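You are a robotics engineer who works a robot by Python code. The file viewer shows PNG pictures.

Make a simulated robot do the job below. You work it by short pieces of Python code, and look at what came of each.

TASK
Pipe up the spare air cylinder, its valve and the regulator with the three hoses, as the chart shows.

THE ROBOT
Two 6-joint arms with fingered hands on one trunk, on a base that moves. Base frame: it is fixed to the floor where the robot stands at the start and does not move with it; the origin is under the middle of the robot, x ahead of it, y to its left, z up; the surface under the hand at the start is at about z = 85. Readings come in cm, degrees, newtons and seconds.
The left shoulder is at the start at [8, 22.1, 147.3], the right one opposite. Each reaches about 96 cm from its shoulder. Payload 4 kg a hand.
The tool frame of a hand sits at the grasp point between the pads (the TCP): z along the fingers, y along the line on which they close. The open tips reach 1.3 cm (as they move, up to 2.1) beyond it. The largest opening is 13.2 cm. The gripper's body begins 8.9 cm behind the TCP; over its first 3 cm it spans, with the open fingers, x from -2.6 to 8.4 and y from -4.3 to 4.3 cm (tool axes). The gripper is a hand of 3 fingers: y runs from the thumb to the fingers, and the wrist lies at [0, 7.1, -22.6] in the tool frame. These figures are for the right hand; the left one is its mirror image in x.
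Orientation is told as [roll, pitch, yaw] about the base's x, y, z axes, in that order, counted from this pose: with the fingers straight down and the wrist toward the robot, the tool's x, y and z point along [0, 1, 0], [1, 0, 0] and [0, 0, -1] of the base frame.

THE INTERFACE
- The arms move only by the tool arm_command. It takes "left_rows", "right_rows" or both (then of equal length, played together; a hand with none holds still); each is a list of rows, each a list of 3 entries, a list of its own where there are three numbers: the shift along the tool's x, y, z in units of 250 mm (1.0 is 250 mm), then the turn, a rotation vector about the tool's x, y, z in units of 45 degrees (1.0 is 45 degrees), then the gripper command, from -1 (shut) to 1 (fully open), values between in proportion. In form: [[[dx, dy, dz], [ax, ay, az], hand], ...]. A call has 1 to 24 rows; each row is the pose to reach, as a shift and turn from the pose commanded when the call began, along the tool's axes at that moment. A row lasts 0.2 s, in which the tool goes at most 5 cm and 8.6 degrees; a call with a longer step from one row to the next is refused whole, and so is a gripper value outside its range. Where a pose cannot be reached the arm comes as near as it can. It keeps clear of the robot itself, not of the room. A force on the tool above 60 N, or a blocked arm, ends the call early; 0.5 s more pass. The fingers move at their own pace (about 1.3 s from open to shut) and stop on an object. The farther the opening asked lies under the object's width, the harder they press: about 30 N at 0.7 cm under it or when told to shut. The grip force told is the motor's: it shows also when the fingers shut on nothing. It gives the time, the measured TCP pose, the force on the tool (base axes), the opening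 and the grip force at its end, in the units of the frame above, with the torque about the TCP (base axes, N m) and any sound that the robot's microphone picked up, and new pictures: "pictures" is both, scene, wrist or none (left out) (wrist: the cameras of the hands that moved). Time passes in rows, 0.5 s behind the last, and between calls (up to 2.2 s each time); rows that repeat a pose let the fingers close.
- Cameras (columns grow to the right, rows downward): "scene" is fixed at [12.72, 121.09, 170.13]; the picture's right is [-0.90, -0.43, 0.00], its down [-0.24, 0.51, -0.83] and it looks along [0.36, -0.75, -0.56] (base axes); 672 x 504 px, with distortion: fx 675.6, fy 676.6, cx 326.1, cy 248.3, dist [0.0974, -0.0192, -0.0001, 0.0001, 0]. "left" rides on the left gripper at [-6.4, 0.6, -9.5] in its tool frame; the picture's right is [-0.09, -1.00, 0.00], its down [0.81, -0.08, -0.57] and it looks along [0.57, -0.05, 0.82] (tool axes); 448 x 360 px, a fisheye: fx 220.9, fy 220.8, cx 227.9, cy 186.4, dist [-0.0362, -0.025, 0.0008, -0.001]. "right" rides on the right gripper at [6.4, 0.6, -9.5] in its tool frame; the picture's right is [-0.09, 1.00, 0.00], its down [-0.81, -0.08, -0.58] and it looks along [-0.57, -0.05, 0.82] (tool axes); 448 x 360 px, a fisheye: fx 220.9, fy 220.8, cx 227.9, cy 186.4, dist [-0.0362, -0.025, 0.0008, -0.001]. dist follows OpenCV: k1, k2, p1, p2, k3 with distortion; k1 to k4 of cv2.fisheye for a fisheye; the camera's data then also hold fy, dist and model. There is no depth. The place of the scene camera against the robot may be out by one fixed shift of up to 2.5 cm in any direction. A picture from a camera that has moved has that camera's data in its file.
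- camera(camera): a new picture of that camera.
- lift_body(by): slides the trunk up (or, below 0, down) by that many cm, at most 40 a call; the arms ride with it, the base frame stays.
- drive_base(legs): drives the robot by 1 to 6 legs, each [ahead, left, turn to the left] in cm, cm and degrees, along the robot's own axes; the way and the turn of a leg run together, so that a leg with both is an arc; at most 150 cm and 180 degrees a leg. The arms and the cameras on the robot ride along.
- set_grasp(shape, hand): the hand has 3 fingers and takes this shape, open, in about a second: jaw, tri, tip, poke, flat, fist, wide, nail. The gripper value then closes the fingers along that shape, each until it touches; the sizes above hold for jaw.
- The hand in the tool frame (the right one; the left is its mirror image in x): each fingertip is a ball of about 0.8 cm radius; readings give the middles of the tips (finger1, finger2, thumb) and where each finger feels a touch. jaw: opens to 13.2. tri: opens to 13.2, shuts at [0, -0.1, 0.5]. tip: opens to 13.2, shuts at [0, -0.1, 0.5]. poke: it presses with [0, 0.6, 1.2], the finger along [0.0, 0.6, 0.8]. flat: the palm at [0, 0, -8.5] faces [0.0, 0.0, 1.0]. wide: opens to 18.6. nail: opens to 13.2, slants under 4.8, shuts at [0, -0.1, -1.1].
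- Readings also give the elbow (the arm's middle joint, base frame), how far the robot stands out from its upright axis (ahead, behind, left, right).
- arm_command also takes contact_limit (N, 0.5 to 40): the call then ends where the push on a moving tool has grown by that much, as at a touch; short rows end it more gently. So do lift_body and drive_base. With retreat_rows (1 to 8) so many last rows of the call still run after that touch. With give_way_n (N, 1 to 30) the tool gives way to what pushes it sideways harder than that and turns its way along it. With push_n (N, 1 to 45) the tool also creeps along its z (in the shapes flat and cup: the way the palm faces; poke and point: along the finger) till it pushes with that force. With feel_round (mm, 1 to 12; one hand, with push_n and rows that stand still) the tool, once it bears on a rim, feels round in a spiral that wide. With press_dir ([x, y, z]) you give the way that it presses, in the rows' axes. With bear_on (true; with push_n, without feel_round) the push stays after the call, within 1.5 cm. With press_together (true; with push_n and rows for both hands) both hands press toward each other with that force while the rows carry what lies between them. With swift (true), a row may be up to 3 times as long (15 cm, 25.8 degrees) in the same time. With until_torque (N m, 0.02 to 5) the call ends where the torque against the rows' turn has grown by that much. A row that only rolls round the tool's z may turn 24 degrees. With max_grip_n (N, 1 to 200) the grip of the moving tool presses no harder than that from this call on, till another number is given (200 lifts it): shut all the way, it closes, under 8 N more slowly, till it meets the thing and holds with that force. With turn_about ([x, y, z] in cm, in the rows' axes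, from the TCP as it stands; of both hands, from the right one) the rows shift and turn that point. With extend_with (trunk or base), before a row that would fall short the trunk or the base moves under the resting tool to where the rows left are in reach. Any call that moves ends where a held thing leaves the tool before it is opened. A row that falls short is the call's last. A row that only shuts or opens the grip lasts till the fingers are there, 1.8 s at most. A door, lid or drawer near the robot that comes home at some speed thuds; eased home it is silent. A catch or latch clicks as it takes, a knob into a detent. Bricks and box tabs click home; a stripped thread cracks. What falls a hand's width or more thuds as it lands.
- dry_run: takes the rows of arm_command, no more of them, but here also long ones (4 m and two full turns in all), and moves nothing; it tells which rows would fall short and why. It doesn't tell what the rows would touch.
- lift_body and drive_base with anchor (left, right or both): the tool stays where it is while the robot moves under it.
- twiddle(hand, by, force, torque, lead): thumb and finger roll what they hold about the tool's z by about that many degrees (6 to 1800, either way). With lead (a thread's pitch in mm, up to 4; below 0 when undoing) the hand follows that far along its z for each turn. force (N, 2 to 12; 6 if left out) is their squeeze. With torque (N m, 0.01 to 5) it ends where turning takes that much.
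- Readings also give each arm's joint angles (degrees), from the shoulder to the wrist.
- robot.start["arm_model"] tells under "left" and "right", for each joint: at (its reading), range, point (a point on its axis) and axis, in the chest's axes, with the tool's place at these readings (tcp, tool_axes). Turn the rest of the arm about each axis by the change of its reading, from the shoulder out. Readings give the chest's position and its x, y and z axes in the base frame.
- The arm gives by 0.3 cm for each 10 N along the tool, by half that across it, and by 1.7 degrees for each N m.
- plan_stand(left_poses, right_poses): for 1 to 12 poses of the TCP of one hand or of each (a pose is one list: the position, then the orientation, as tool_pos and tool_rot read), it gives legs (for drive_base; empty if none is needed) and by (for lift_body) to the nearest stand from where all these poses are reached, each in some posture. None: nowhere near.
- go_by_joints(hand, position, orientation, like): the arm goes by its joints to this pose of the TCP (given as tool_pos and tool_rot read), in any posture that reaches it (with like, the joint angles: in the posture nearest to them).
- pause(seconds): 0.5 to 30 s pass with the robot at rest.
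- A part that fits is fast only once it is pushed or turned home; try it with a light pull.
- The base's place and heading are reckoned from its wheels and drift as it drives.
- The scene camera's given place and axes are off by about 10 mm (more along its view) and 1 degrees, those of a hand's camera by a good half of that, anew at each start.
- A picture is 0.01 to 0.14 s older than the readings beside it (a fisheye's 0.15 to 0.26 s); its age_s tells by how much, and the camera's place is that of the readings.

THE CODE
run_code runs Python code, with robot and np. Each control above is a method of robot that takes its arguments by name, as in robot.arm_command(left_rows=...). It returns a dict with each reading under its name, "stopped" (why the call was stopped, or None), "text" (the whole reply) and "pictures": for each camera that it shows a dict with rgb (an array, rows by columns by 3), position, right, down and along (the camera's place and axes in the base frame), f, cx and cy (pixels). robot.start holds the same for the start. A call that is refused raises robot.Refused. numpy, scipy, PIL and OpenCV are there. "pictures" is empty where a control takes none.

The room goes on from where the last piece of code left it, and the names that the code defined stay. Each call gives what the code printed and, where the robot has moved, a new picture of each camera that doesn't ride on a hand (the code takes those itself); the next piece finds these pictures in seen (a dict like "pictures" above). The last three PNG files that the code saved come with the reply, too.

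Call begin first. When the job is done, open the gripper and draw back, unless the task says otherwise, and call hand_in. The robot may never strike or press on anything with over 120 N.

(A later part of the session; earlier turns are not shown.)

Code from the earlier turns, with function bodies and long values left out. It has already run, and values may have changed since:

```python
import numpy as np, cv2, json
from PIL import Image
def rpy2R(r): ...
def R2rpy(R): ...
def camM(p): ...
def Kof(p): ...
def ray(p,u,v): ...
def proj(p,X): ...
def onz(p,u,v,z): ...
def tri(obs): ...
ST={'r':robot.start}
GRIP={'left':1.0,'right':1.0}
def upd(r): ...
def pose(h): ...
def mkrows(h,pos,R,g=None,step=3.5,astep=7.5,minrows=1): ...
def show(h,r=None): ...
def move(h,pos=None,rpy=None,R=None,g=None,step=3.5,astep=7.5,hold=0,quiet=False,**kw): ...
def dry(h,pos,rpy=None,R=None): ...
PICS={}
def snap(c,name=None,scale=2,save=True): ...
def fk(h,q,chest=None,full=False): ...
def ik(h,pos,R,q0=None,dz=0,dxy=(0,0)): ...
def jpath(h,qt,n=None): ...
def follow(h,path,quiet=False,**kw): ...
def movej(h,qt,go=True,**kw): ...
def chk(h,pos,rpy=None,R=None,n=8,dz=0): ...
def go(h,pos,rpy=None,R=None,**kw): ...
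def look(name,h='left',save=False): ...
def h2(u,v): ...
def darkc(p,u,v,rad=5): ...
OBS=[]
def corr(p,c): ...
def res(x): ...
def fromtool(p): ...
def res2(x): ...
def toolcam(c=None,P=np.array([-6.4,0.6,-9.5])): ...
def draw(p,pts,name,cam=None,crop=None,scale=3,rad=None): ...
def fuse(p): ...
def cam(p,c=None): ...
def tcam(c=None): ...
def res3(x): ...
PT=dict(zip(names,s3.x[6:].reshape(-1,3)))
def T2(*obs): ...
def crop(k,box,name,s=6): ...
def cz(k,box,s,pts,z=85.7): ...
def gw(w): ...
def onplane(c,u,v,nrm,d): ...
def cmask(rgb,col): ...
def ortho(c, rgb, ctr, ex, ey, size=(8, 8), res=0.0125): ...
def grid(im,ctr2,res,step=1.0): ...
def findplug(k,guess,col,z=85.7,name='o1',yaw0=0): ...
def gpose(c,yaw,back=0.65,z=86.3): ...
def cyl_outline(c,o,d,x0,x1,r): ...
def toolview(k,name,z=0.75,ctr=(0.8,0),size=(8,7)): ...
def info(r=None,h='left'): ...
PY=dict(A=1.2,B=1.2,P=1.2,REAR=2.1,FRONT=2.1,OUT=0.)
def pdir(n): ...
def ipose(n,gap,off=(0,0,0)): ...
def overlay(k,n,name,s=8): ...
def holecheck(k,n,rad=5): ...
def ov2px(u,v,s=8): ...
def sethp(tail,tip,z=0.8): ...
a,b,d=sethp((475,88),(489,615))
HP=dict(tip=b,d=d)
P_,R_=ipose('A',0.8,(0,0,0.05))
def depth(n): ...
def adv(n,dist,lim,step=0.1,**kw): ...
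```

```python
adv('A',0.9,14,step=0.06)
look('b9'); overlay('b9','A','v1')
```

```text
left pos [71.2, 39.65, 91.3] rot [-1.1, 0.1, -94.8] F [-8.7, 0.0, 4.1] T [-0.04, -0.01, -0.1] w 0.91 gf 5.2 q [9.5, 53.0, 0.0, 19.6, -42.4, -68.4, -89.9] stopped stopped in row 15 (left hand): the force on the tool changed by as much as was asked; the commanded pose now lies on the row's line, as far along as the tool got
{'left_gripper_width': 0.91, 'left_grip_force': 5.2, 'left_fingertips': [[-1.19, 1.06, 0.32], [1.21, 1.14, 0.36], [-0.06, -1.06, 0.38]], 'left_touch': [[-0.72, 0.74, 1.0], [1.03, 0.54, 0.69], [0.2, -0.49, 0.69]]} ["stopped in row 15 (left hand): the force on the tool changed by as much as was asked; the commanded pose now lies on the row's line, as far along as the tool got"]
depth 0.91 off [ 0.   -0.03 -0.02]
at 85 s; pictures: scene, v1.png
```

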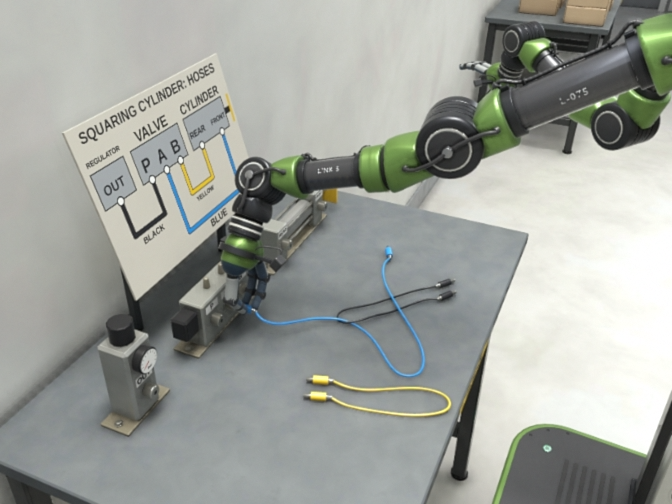

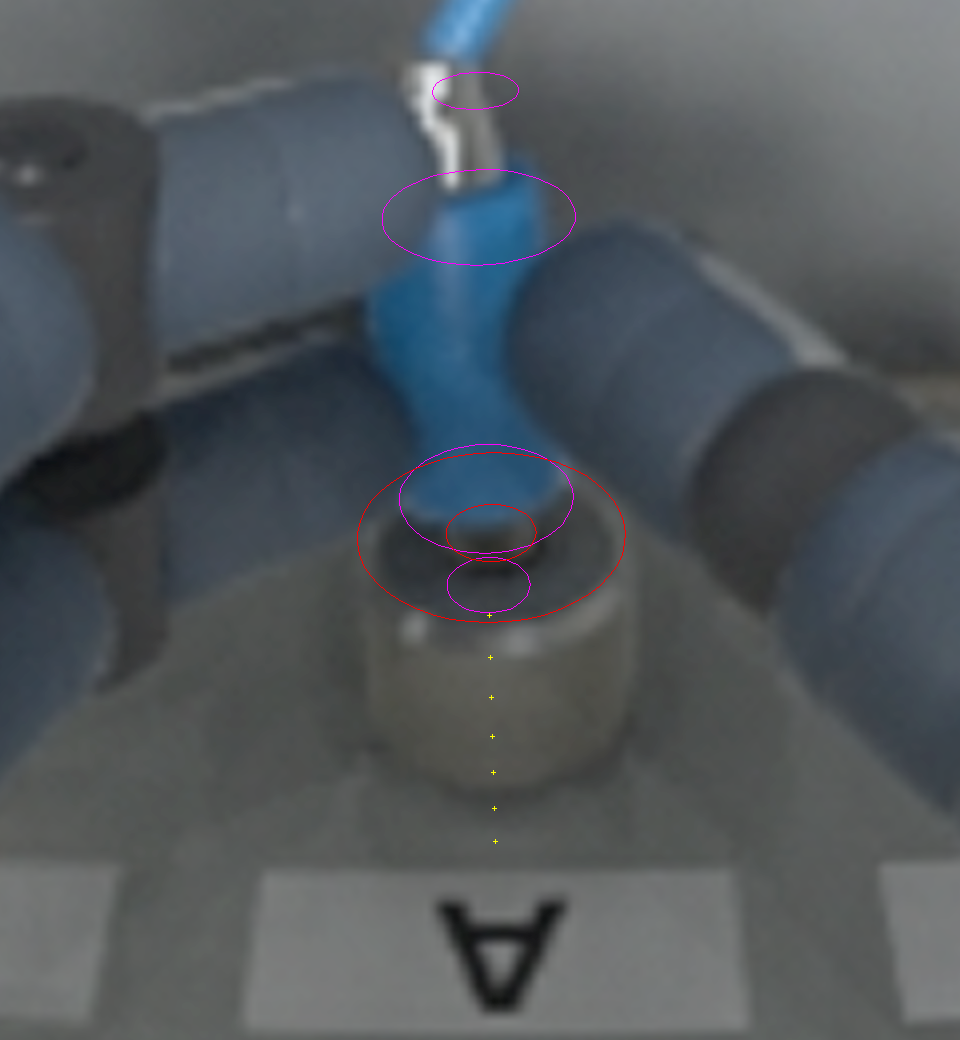

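```python
print(ST['r']['text'][:900])
snap('scene','s1',save=False); crop('s1',(205,265,295,335),'c1',10)
r=upd(robot.set_grasp(shape='nail',hand='right')); 
for w in [4.8,3.5,2.5,1.4,0.0]:
    r=move('right',g=gw(w),quiet=True,hold=3); print(w,r['right_fingertips'],r['right_gripper_width'])
    if w in(1.4,): look('rn',h='right',save=True)
info()
```

```text
time: 84.5
left_tool_pos: [71.18, 39.64, 91.34]
left_tool_rot: [-0.7, -0.1, -94.8]
left_ft_force: [-5.8, 0.6, 3.8]
left_mean force: [-8.08, -0.62, 3.96]
left_ft_torque: [0.03, 0.05, -0.05]
left_gripper_width: 0.9
left_grip_force: 5.8
left_shape: jaw
left_fingertips: [[-1.19, 1.06, 0.32], [1.21, 1.14, 0.36], [-0.06, -1.06, 0.38]]
left_touch: [[-0.74, 0.84, 0.92], [1.09, 0.59, 0.66], [0.25, -0.52, 0.68]]
left_joint angles: [9.6, 50.9, 0.0, 24.0, -41.6, -69.8, -91.4]
left_elbow: [38.98, 26.98, 126.66]
right_tool_pos: [57.08, -56.16, 102.29]
right_tool_rot: [-0.4, -56.8, -34.6]
right_ft_force: [0.1, 0.5, 0.8]
right_mean force: [-0.16, 0.41, -0.12]
right_ft_torque: [0.02, 0.0, 0.04]
right_gripper_width: 13.17
right_grip_force: 0.1
right_shape: jaw
right_fingertips: [[1.22, 7.33, 0.44], [-1.16, 7.41, 0.5], [0.04, -7.52, 0.38]]
right_joint angles: [34.8, 11.9, 0.0, 100.1, -0.2, -95.0, 0.0]
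righ
4.8 [[1.22, 3.16, -1.04], [-1.22, 3.26, -1.11], [0.01, -3.24, -1.09]] 4.83
3.5 [[1.22, 2.57, -0.93], [-1.22, 2.63, -1.05], [0.01, -2.73, -1.29]] 3.49
2.5 [[1.13, 1.98, -1.09], [-1.1, 1.97, -1.2], [-0.04, -2.15, -1.19]] 2.56
1.4 [[1.2, 1.49, -1.13], [-1.2, 1.48, -1.11], [0.01, -1.58, -1.19]] 1.48
0.0 [[1.27, 0.21, -1.23], [-1.14, 0.18, -1.17], [0.06, -0.13, -1.52]] 0.01
{'left_mean force': [-4.69, 0.55, 3.31], 'left_gripper_width': 0.86, 'left_grip_force': 4.3, 'left_fingertips': [[-1.23, 1.2, 0.35], [1.21, 1.14, 0.36], [-0.09, -1.04, 0.35]], 'left_touch': [[-0.72, 0.77, 0.89], [1.12, 0.62, 0.72], [0.17, -0.38, 0.68]]} []
at 95 s; pictures: scene, c1.png, rn.png
```

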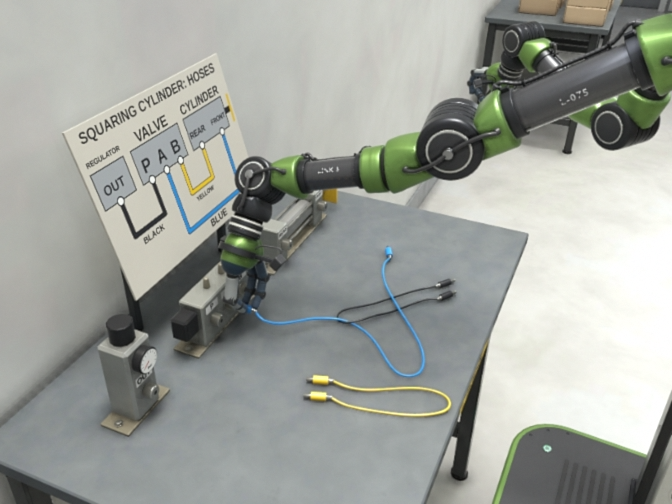

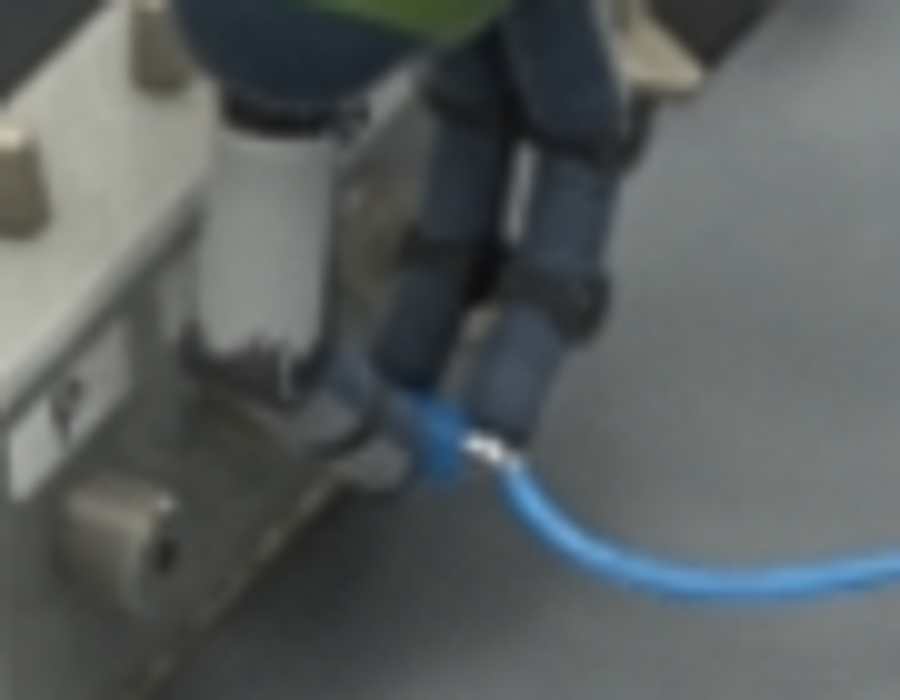

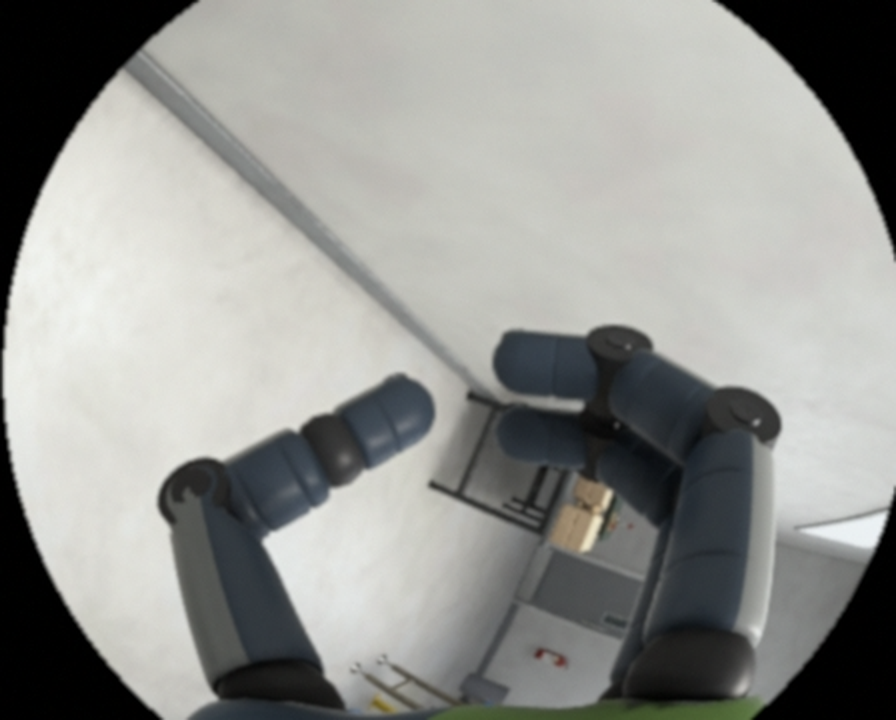

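```python
def plain(k,name,s=8,box=(165,135,285,265),gam=0.7):
    im=cv2.resize(PICS[k]['rgb'],None,fx=s,fy=s,interpolation=cv2.INTER_CUBIC); im=np.clip(255*(im/255.)**gam,0,255).astype(np.uint8)
    Image.fromarray(im[box[1]*s:box[3]*s,box[0]*s:box[2]*s]).save(name+'.png')
look('b10'); plain('b3','c1'); plain('b10','c2'); info(); show('left')
```

```text
{'left_mean force': [-4.73, 0.28, 3.17], 'left_gripper_width': 0.89, 'left_grip_force': 4.6, 'left_fingertips': [[-1.21, 1.14, 0.43], [1.21, 1.14, 0.36], [-0.03, -1.12, 0.33]], 'left_touch': [[-0.8, 0.81, 0.9], [1.11, 0.55, 0.63], [0.22, -0.48, 0.66]]} []
left pos [71.18, 39.69, 91.46] rot [-0.7, -0.1, -94.7] F [-5.1, 0.2, 2.9] T [-0.01, 0.07, 0.0] w 0.89 gf 4.6 q [9.5, 50.5, 0.0, 24.9, -41.5, -70.2, -91.7] stopped None
at 98 s; pictures: scene, c1.png, c2.png
```

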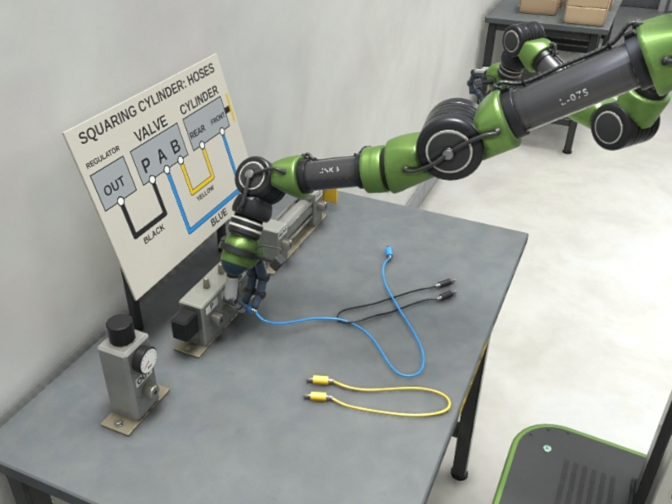

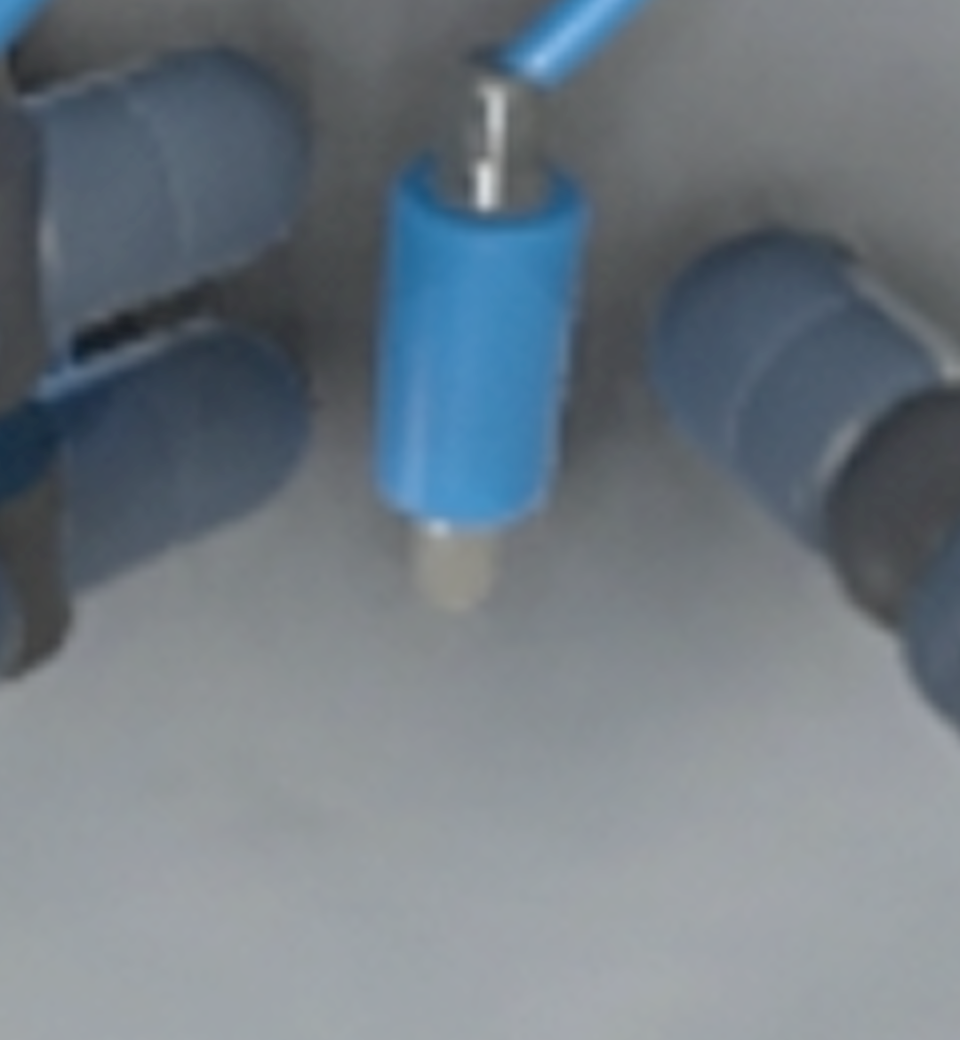

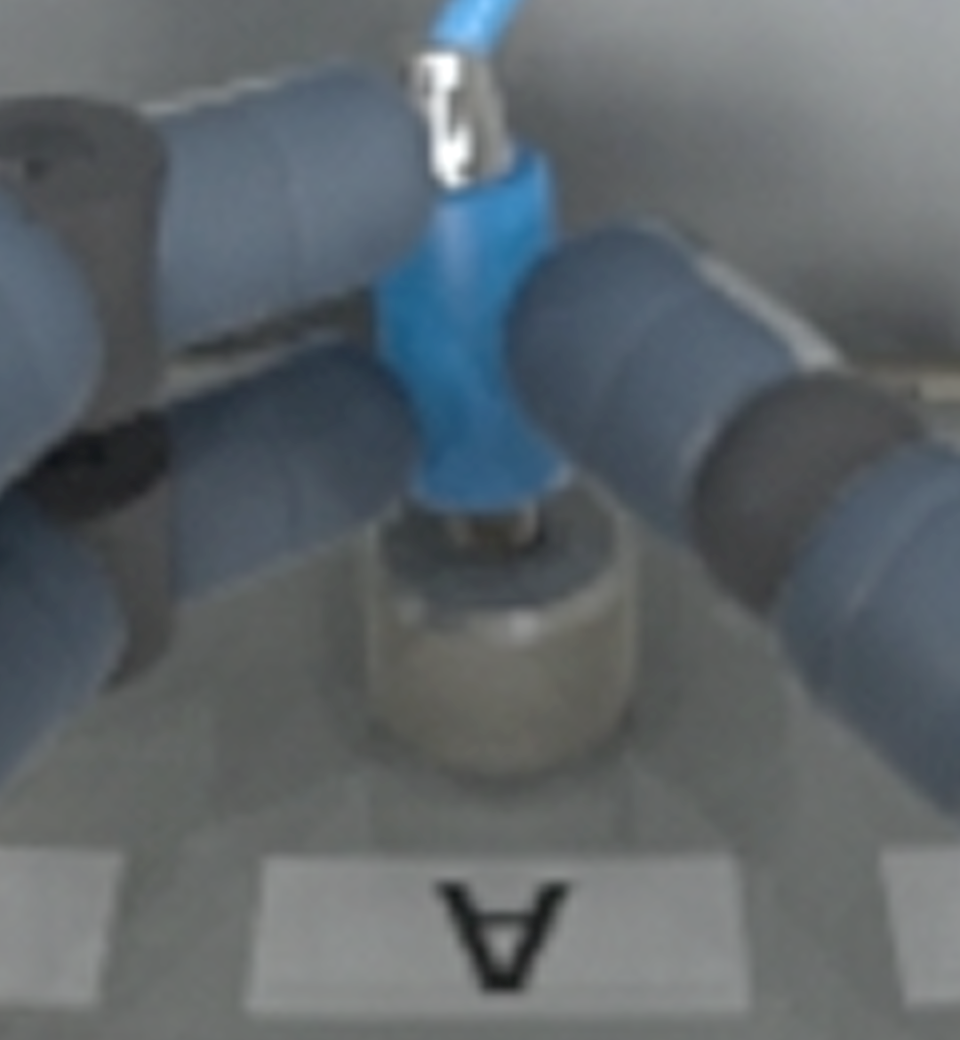

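```python
def rel(d,g=None,hold=2,h='left',n=2,rv=(0,0,0),**kw):
    # shift (base axes, cm) from the commanded pose; rv: turn about base axes in degrees
    if g is not None: GRIP[h]=g
    p,R=pose(h); v=R.T@np.array(d,float); w=R.T@np.array(rv,float)
    rows=[[list(map(float,v*i/n/25)),list(map(float,w*i/n/45)),GRIP[h]] for i in range(1,n+1)]; rows+=[rows[-1]]*hold
    r=upd(robot.arm_command(**{h+'_rows':rows},**kw)); show(h); info(h=h); return r
rel([-0.15,0.05,0.15])
look('b11'); plain('b11','c1')
rel([0,0,0],g=gw(1.9))
look('b12'); plain('b12','c2')
```

```text
left pos [71.25, 39.61, 91.46] rot [-0.6, -0.1, -94.8] F [-2.8, 0.5, 1.1] T [-0.02, 0.04, 0.02] w 0.89 gf 4.7 q [9.6, 49.5, 0.0, 27.0, -41.3, -70.9, -92.4] stopped None
{'left_mean force': [-2.28, 0.15, 2.58], 'left_gripper_width': 0.89, 'left_grip_force': 4.7, 'left_fingertips': [[-1.21, 1.14, 0.43], [1.21, 1.14, 0.36], [-0.03, -1.12, 0.33]], 'left_touch': [[-0.76, 0.74, 0.85], [1.05, 0.47, 0.7], [0.21, -0.5, 0.6]]} []
left pos [71.01, 39.61, 91.41] rot [-0.5, -0.1, -94.7] F [0.3, 0.0, -0.7] T [0.0, 0.01, -0.04] w 1.78 gf 0.2 q [9.6, 48.7, 0.0, 28.7, -41.1, -71.4, -93.0] stopped None
{'left_mean force': [-0.2, 0.02, 0.49], 'left_gripper_width': 1.78, 'left_grip_force': 0.2, 'left_fingertips': [[-1.16, 1.73, 0.43], [1.17, 1.7, 0.49], [0.06, -1.89, 0.35]]} []
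at 106 s; pictures: scene, c1.png, c2.png
```

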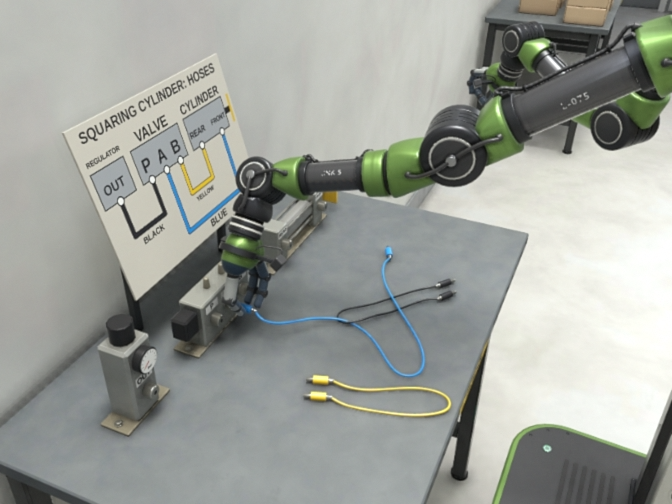

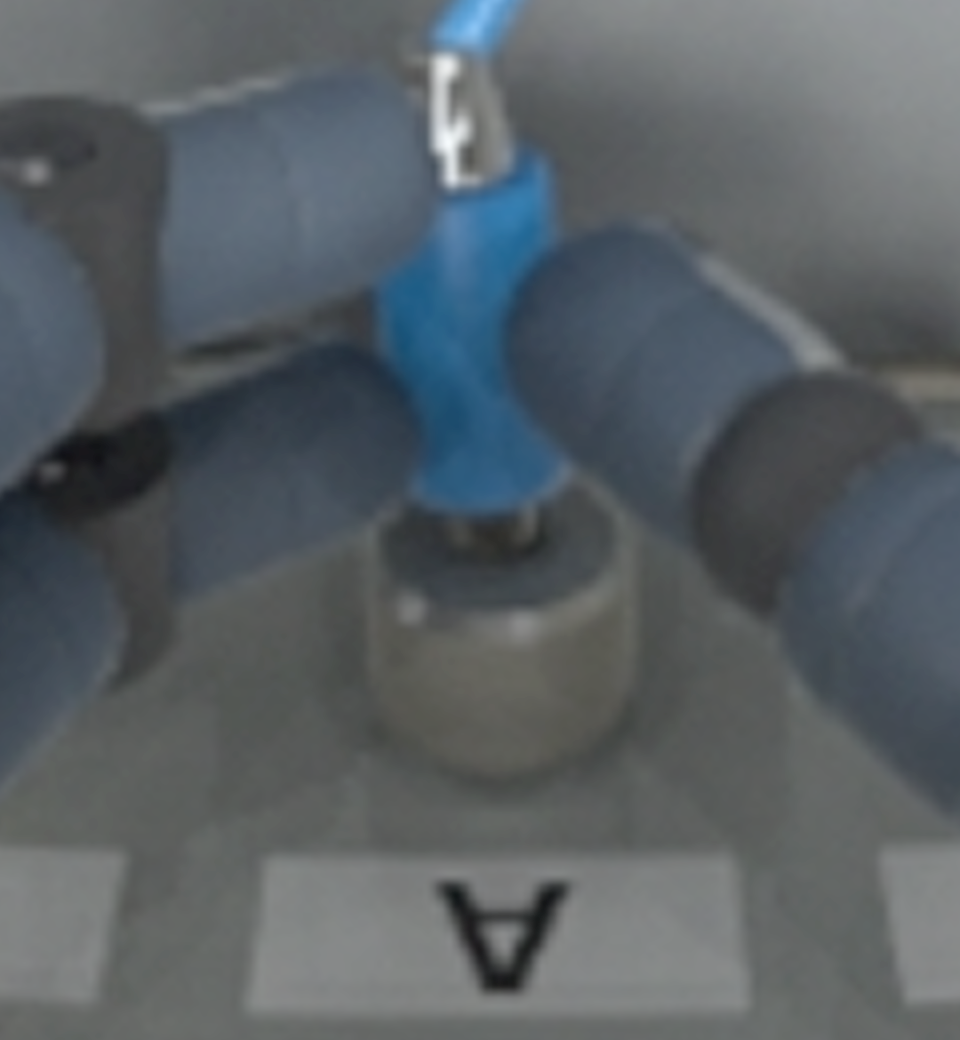

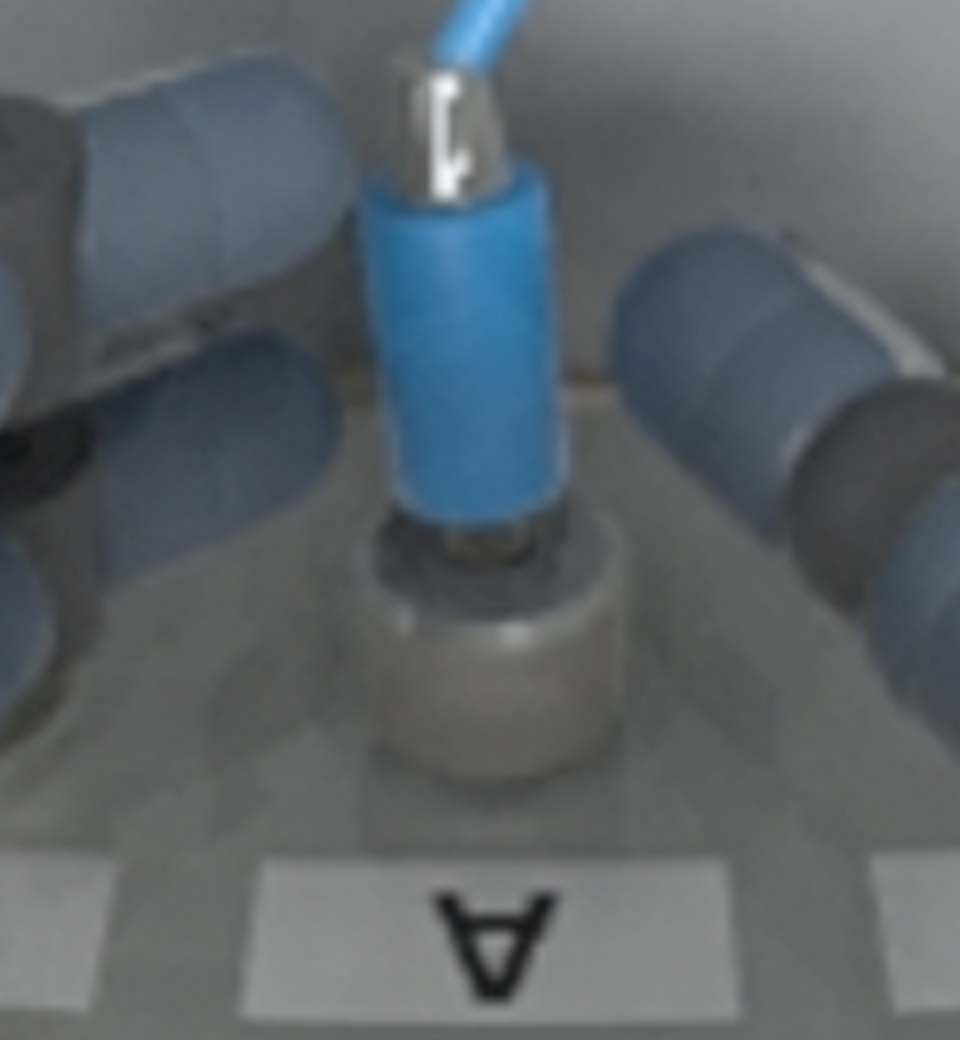

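```python
rel([0,0,0],g=gw(3.0))
p,R=pose('left'); move('left',p+[-0.5,0,3],step=1); move('left',p+[-4,0,4.5],step=1.5)
r=upd(robot.lift_body(by=-6,anchor='left')); show('left'); print(r['chest position'],r['right_tool_pos'])
go('left',[64,48,93],[0,0,-105],g=1); look('d1',save=True)
go('left',[64,32,93],[0,0,-75]); look('d2',save=True)
```

```text
left pos [70.99, 39.6, 91.39] rot [-0.5, -0.1, -94.7] F [0.0, -0.5, 0.3] T [0.0, -0.02, -0.01] w 2.93 gf 0.2 q [9.6, 48.7, 0.0, 28.7, -41.1, -71.4, -93.0] stopped None
{'left_mean force': [0.03, -0.1, -0.1], 'left_gripper_width': 2.93, 'left_grip_force': 0.2, 'left_fingertips': [[-1.19, 2.35, 0.52], [1.24, 2.32, 0.47], [-0.04, -2.43, 0.49]]} []
left pos [70.4, 39.63, 94.4] rot [-0.5, -0.1, -94.8] F [0.2, 0.2, -0.1] T [-0.01, -0.02, 0.01] w 2.93 gf 0.0 q [9.7, 44.0, 0.0, 42.7, -39.4, -78.5, -99.3] stopped None
left pos [67.19, 39.69, 95.94] rot [-0.5, -0.1, -94.7] F [0.5, 0.0, -0.5] T [0.0, -0.01, -0.02] w 2.93 gf 0.0 q [10.2, 35.7, 0.0, 60.0, -38.5, -85.1, -105.4] stopped None
left pos [67.17, 39.58, 95.99] rot [-0.5, -0.1, -94.8] F [0.9, 1.0, -0.4] T [0.0, 0.0, 0.01] w 2.93 gf 0.0 q [10.2, 36.5, 0.0, 68.7, -38.5, -92.6, -111.3] stopped None
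[0.35, 0.01, 141.36] [57.18, -56.13, 96.34]
chk [64, 48, 93] None q [  19.   33.    0.   70.  -33.  -79. -125.] err 0.00 margin 25
left pos [64.01, 48.07, 92.88] rot [0.1, -0.1, -104.7] F [0.6, -0.2, 0.0] T [0.04, 0.02, 0.03] w 13.01 gf 0.1 q [19.7, 31.9, 0.0, 71.5, -32.4, -79.8, -125.2] stopped None
chk [64, 32, 93] None q [   3.   34.    0.   68.  -41. -107.  -89.] err 0.00 margin 8
left pos [64.03, 31.78, 92.93] rot [0.2, 0.2, -75.4] F [0.4, 0.4, 0.1] T [0.01, 0.02, -0.02] w 13.11 gf 0.0 q [2.9, 32.4, 0.0, 70.6, -41.4, -107.3, -89.4] stopped None
at 121 s; pictures: scene, d1.png, d2.png
```

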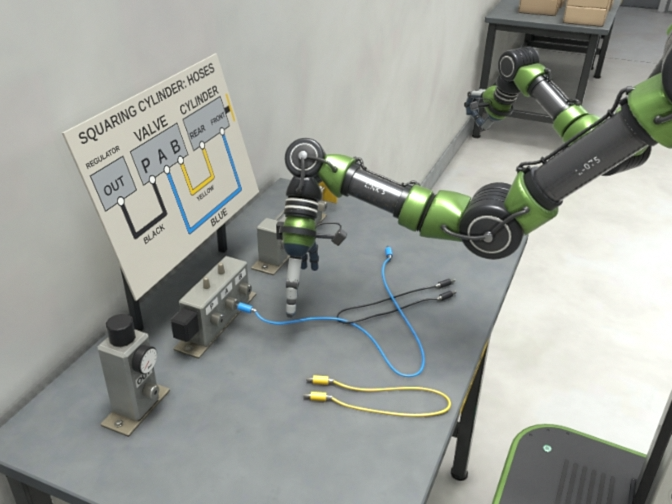

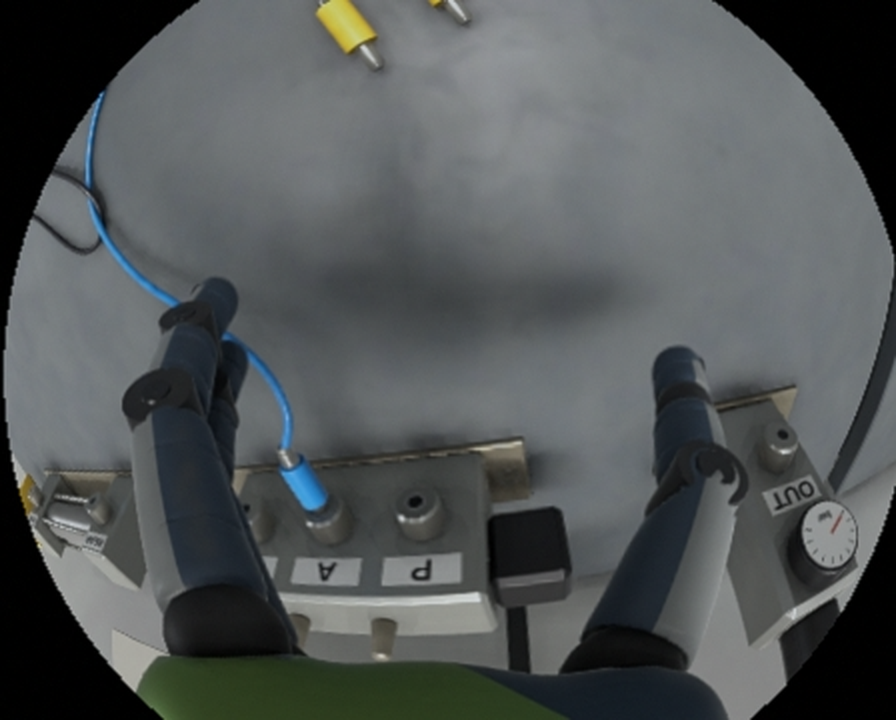

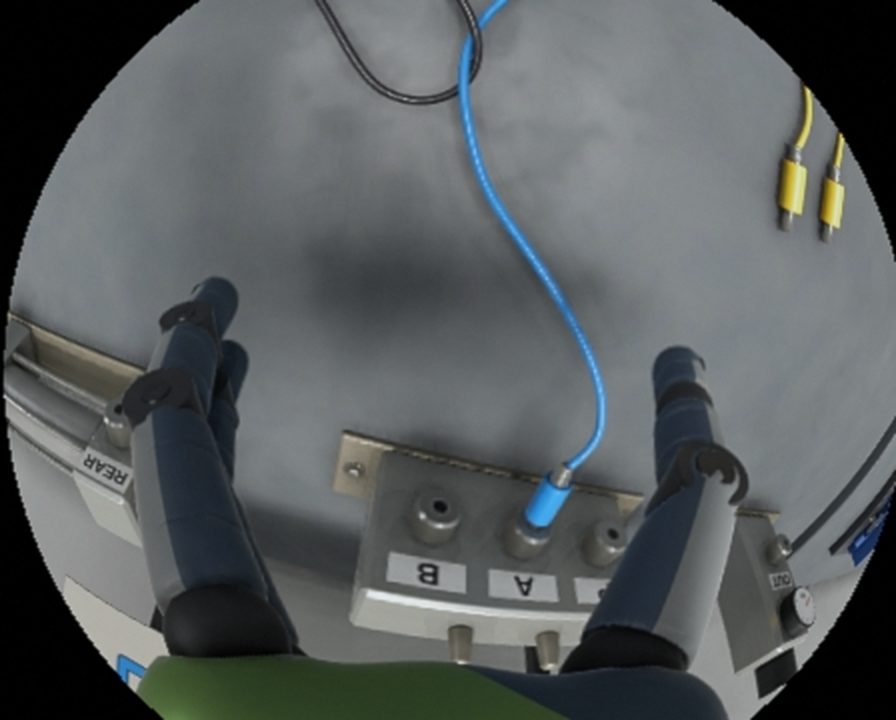

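```python
crop('d1',(125,210,195,285),'c1',12); crop('d2',(240,215,310,290),'c2',12)
X,e=tri([(cam(PICS['d1']),*h2(284,452)),(cam(PICS['d2']),*h2(568,467)),(cam(PICS['b12']),*ov2px(458,62))]); print(X,e,X-PT['A'])
for k,n in[('d1','P'),('d1','OUT'),('d2','B'),('d2','P')]:
    uv=proj(cam(PICS[k]),PT[n])[0]; u,v=darkc(PICS[k],*uv,4); print(k,n,uv,np.round([u,v],2)); OBS.append((k,n,u,v))
```

```text
[69.38 39.52 90.23] [0.22392793733847838, 0.1316816140245331, 0.1868601282247557] [-4.11 -0.35 -0.23]
d1 P [207.76 249.78] [207.18 250.41]
d1 OUT [392.18 216.51] [390.95 216.83]
d2 B [220.71 253.2 ] [219.63 252.87]
d2 P [306.82 266.88] [306.03 266.58]
at 121 s; pictures: c1.png, c2.png
```

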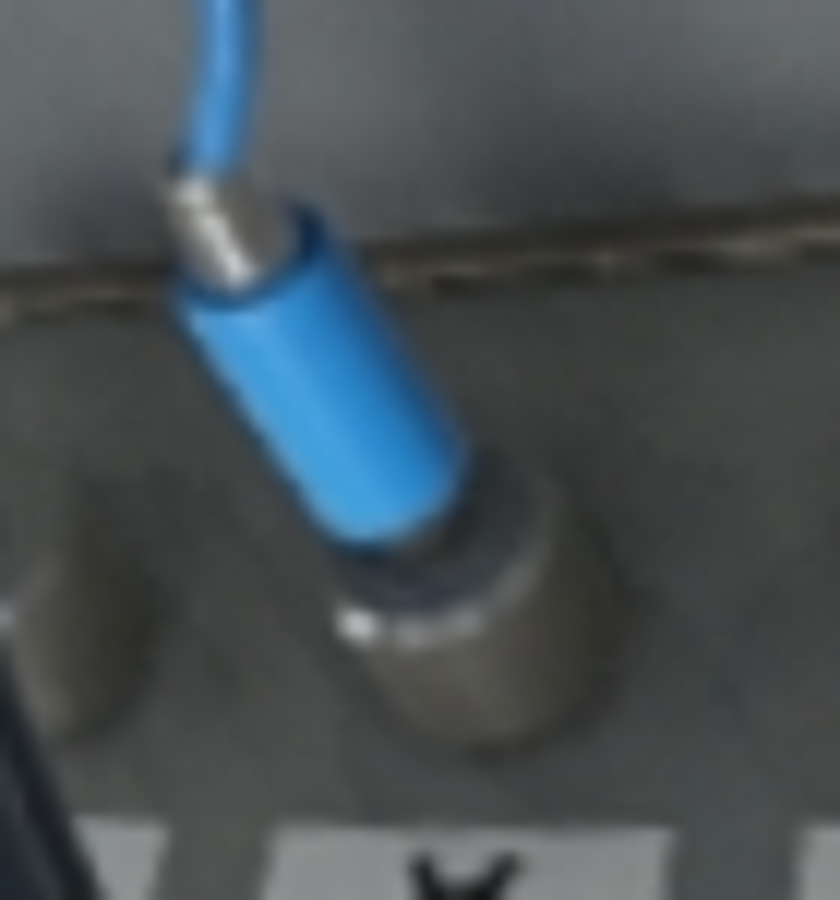

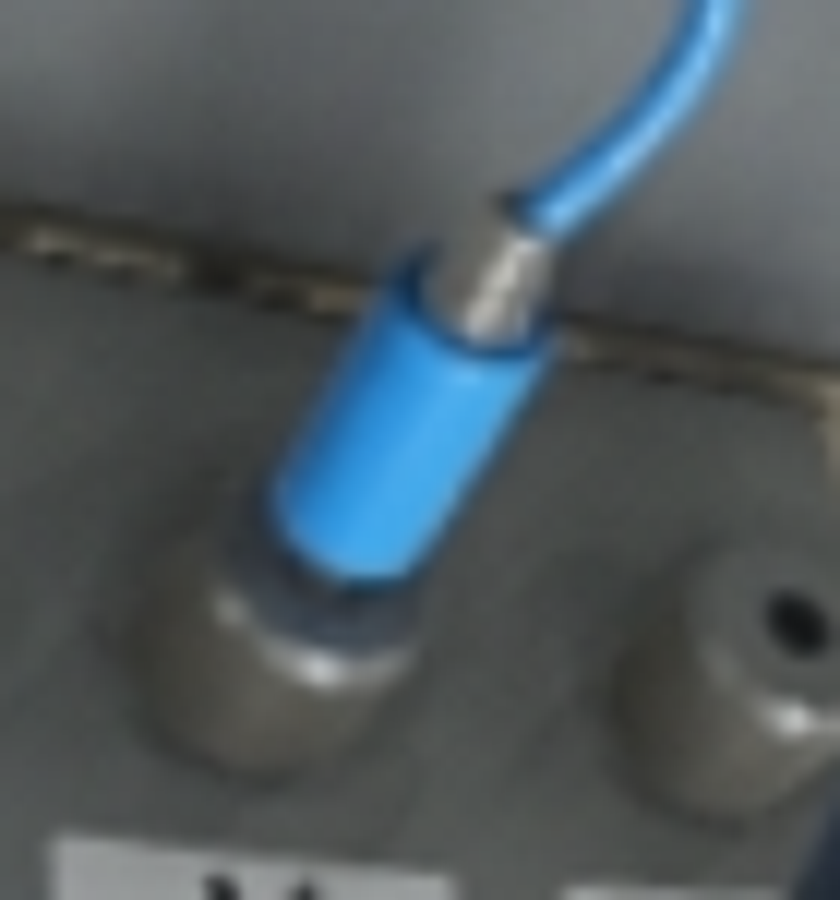

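```python
go('left',[68,39.7,95],[0,0,-94.8],g=gw(3.0))
move('left',[70.9,39.68,93.5],[0,0,-94.8],step=1.5)
move('left',[70.9,39.68,90.75],[0,0,-94.8],step=0.5,contact_limit=4)
look('e1'); plain('e1','c1')
rel([0,0,0],g=-1,hold=4,max_grip_n=40)
look('e2'); plain('e2','c2')
```

```text
chk [68, 39.7, 95] None q [  10.   38.    0.   63.  -38.  -90. -109.] err 0.00 margin 10
left pos [67.91, 39.81, 95.11] rot [0.2, 0.2, -94.7] F [-0.4, 1.7, 0.3] T [-0.01, -0.03, 0.01] w 6.06 gf 0.1 q [10.2, 37.1, 0.0, 66.2, -38.5, -90.4, -109.7] stopped None
left pos [70.71, 39.79, 93.5] rot [0.0, -0.1, -94.8] F [0.8, -0.4, 0.2] T [-0.02, -0.02, -0.01] w 2.93 gf 0.1 q [9.8, 43.0, 0.0, 53.0, -38.5, -85.3, -104.9] stopped None
left pos [70.97, 39.59, 90.76] rot [0.0, 0.0, -94.7] F [0.0, 0.0, -0.5] T [-0.01, 0.02, 0.04] w 2.93 gf 0.1 q [9.6, 44.0, 0.0, 46.7, -39.0, -81.1, -101.4] stopped None
left pos [71.18, 39.89, 90.62] rot [0.0, 0.0, -94.6] F [-1.2, 2.5, 1.0] T [0.01, 0.0, 0.11] w 0.78 gf 30.5 q [9.7, 44.1, 0.0, 46.3, -39.0, -81.0, -101.2] stopped None
{'left_mean force': [-0.37, 0.73, 0.09], 'left_gripper_width': 0.78, 'left_grip_force': 30.5, 'left_fingertips': [[-1.19, 1.15, 0.47], [1.22, 1.21, 0.55], [0.06, -1.09, 0.27]], 'left_touch': [[-1.14, 0.79, 0.35], [1.19, 0.67, 0.39], [0.15, -0.42, 0.35]]} []
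at 133 s; pictures: scene, c1.png, c2.png
```

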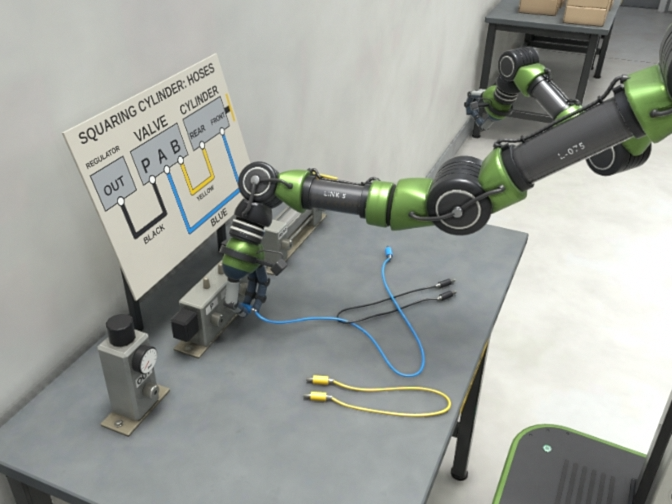

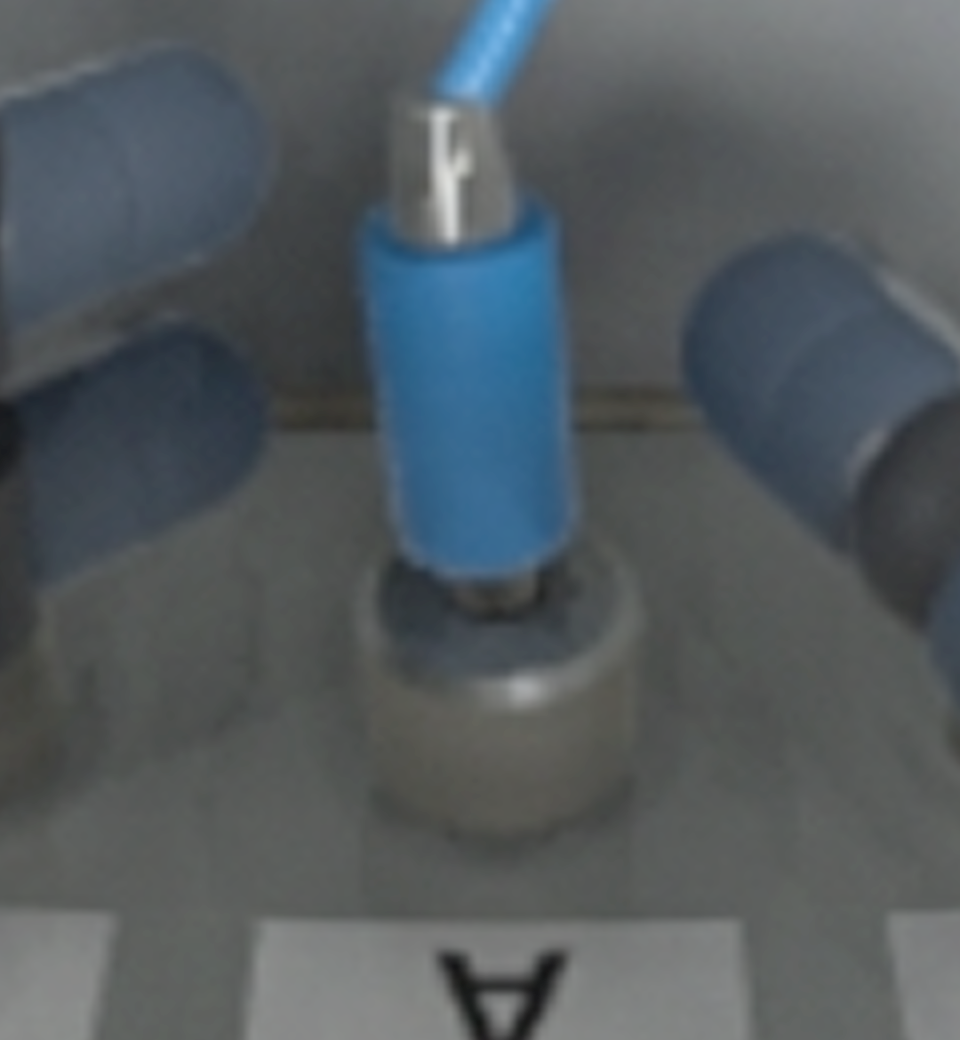

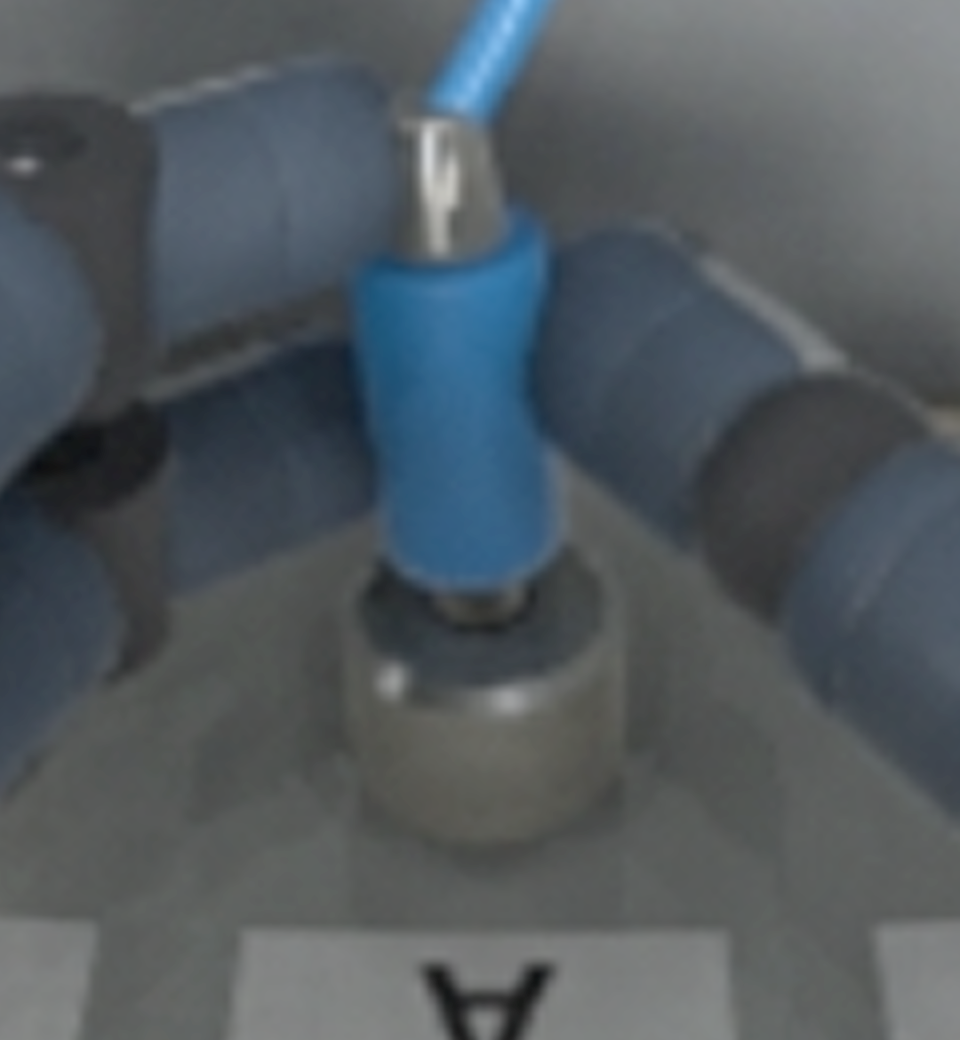

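```python
def mf(h='left'): 
    r=ST['r']; return np.array(r.get(h+'_mean force',r[h+'_ft_force']))
def pushsteps(n,fmax,step=0.3,N=10):
    for i in range(N):
        p,R=pose('left'); v=R.T@pdir(n)*step
        rows=[[list(map(float,v*j/2/25)),[0,0,0],GRIP['left']] for j in(1,2,2,2,2)]
        r=upd(robot.arm_command(left_rows=rows))
        ex=[l for l in r['text'].split('\n') if not l.startswith(('left_','right_','time','trunk','robot x','stands','chest','left joints','right joints'))]
        print(r['left_tool_pos'],r['left_tool_rot'],'F',mf(),'T',r['left_ft_torque'],'gf',r['left_grip_force'],ex)
        if -mf()@pdir(n)>fmax or r['stopped'] or any('click' in e for e in ex): break
rel([0,0.05,0.1])
pushsteps('A',20)
info(); look('e3'); plain('e3','c1')
```

```text
left pos [71.18, 39.9, 90.65] rot [-0.1, 0.0, -94.6] F [-0.6, 1.2, 1.0] T [0.02, 0.02, 0.03] w 0.78 gf 30.2 q [9.7, 44.1, 0.0, 46.3, -39.0, -81.1, -101.2] stopped None
{'left_mean force': [-2.14, 2.67, 0.13], 'left_gripper_width': 0.78, 'left_grip_force': 30.2, 'left_fingertips': [[-1.19, 1.15, 0.47], [1.22, 1.21, 0.55], [0.06, -1.09, 0.27]], 'left_touch': [[-1.1, 0.79, 0.38], [1.11, 0.68, 0.33], [0.1, -0.58, 0.17]]} []
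[71.22, 39.91, 90.64] [-0.1, -0.1, -94.7] F [-5.77  1.56  0.12] T [0.01, 0.05, 0.06] gf 29.9 []
[71.26, 39.67, 90.56] [-0.3, -0.1, -94.7] F [-11.32   0.95  -0.15] T [0.0, 0.1, 0.05] gf 29.5 []
[71.36, 39.7, 90.82] [-0.4, 0.0, -94.7] F [-15.9    1.23   0.29] T [0.0, 0.07, 0.01] gf 30.2 []
[71.71, 39.82, 90.67] [-0.4, -0.1, -94.7] F [-13.33   2.08   0.27] T [-0.02, 0.08, 0.01] gf 29.8 ['heard: snap']
[71.73, 39.83, 90.64] [-0.6, -0.2, -94.7] F [-18.87   1.48   1.74] T [0.0, 0.1, -0.04] gf 29.7 []
[71.76, 39.81, 90.67] [-0.9, -0.2, -94.7] F [-27.73   1.53   1.88] T [-0.02, 0.11, -0.1] gf 29.9 []
{'left_mean force': [-27.73, 1.53, 1.88], 'left_gripper_width': 0.85, 'left_grip_force': 29.9, 'left_fingertips': [[-1.23, 1.3, 0.43], [1.22, 1.21, 0.55], [-0.04, -0.96, 0.35]], 'left_touch': [[-0.93, 0.93, 0.44], [1.14, 0.75, 0.41], [0.09, -0.45, 0.17]]} []
at 144 s; pictures: scene, c1.png
```

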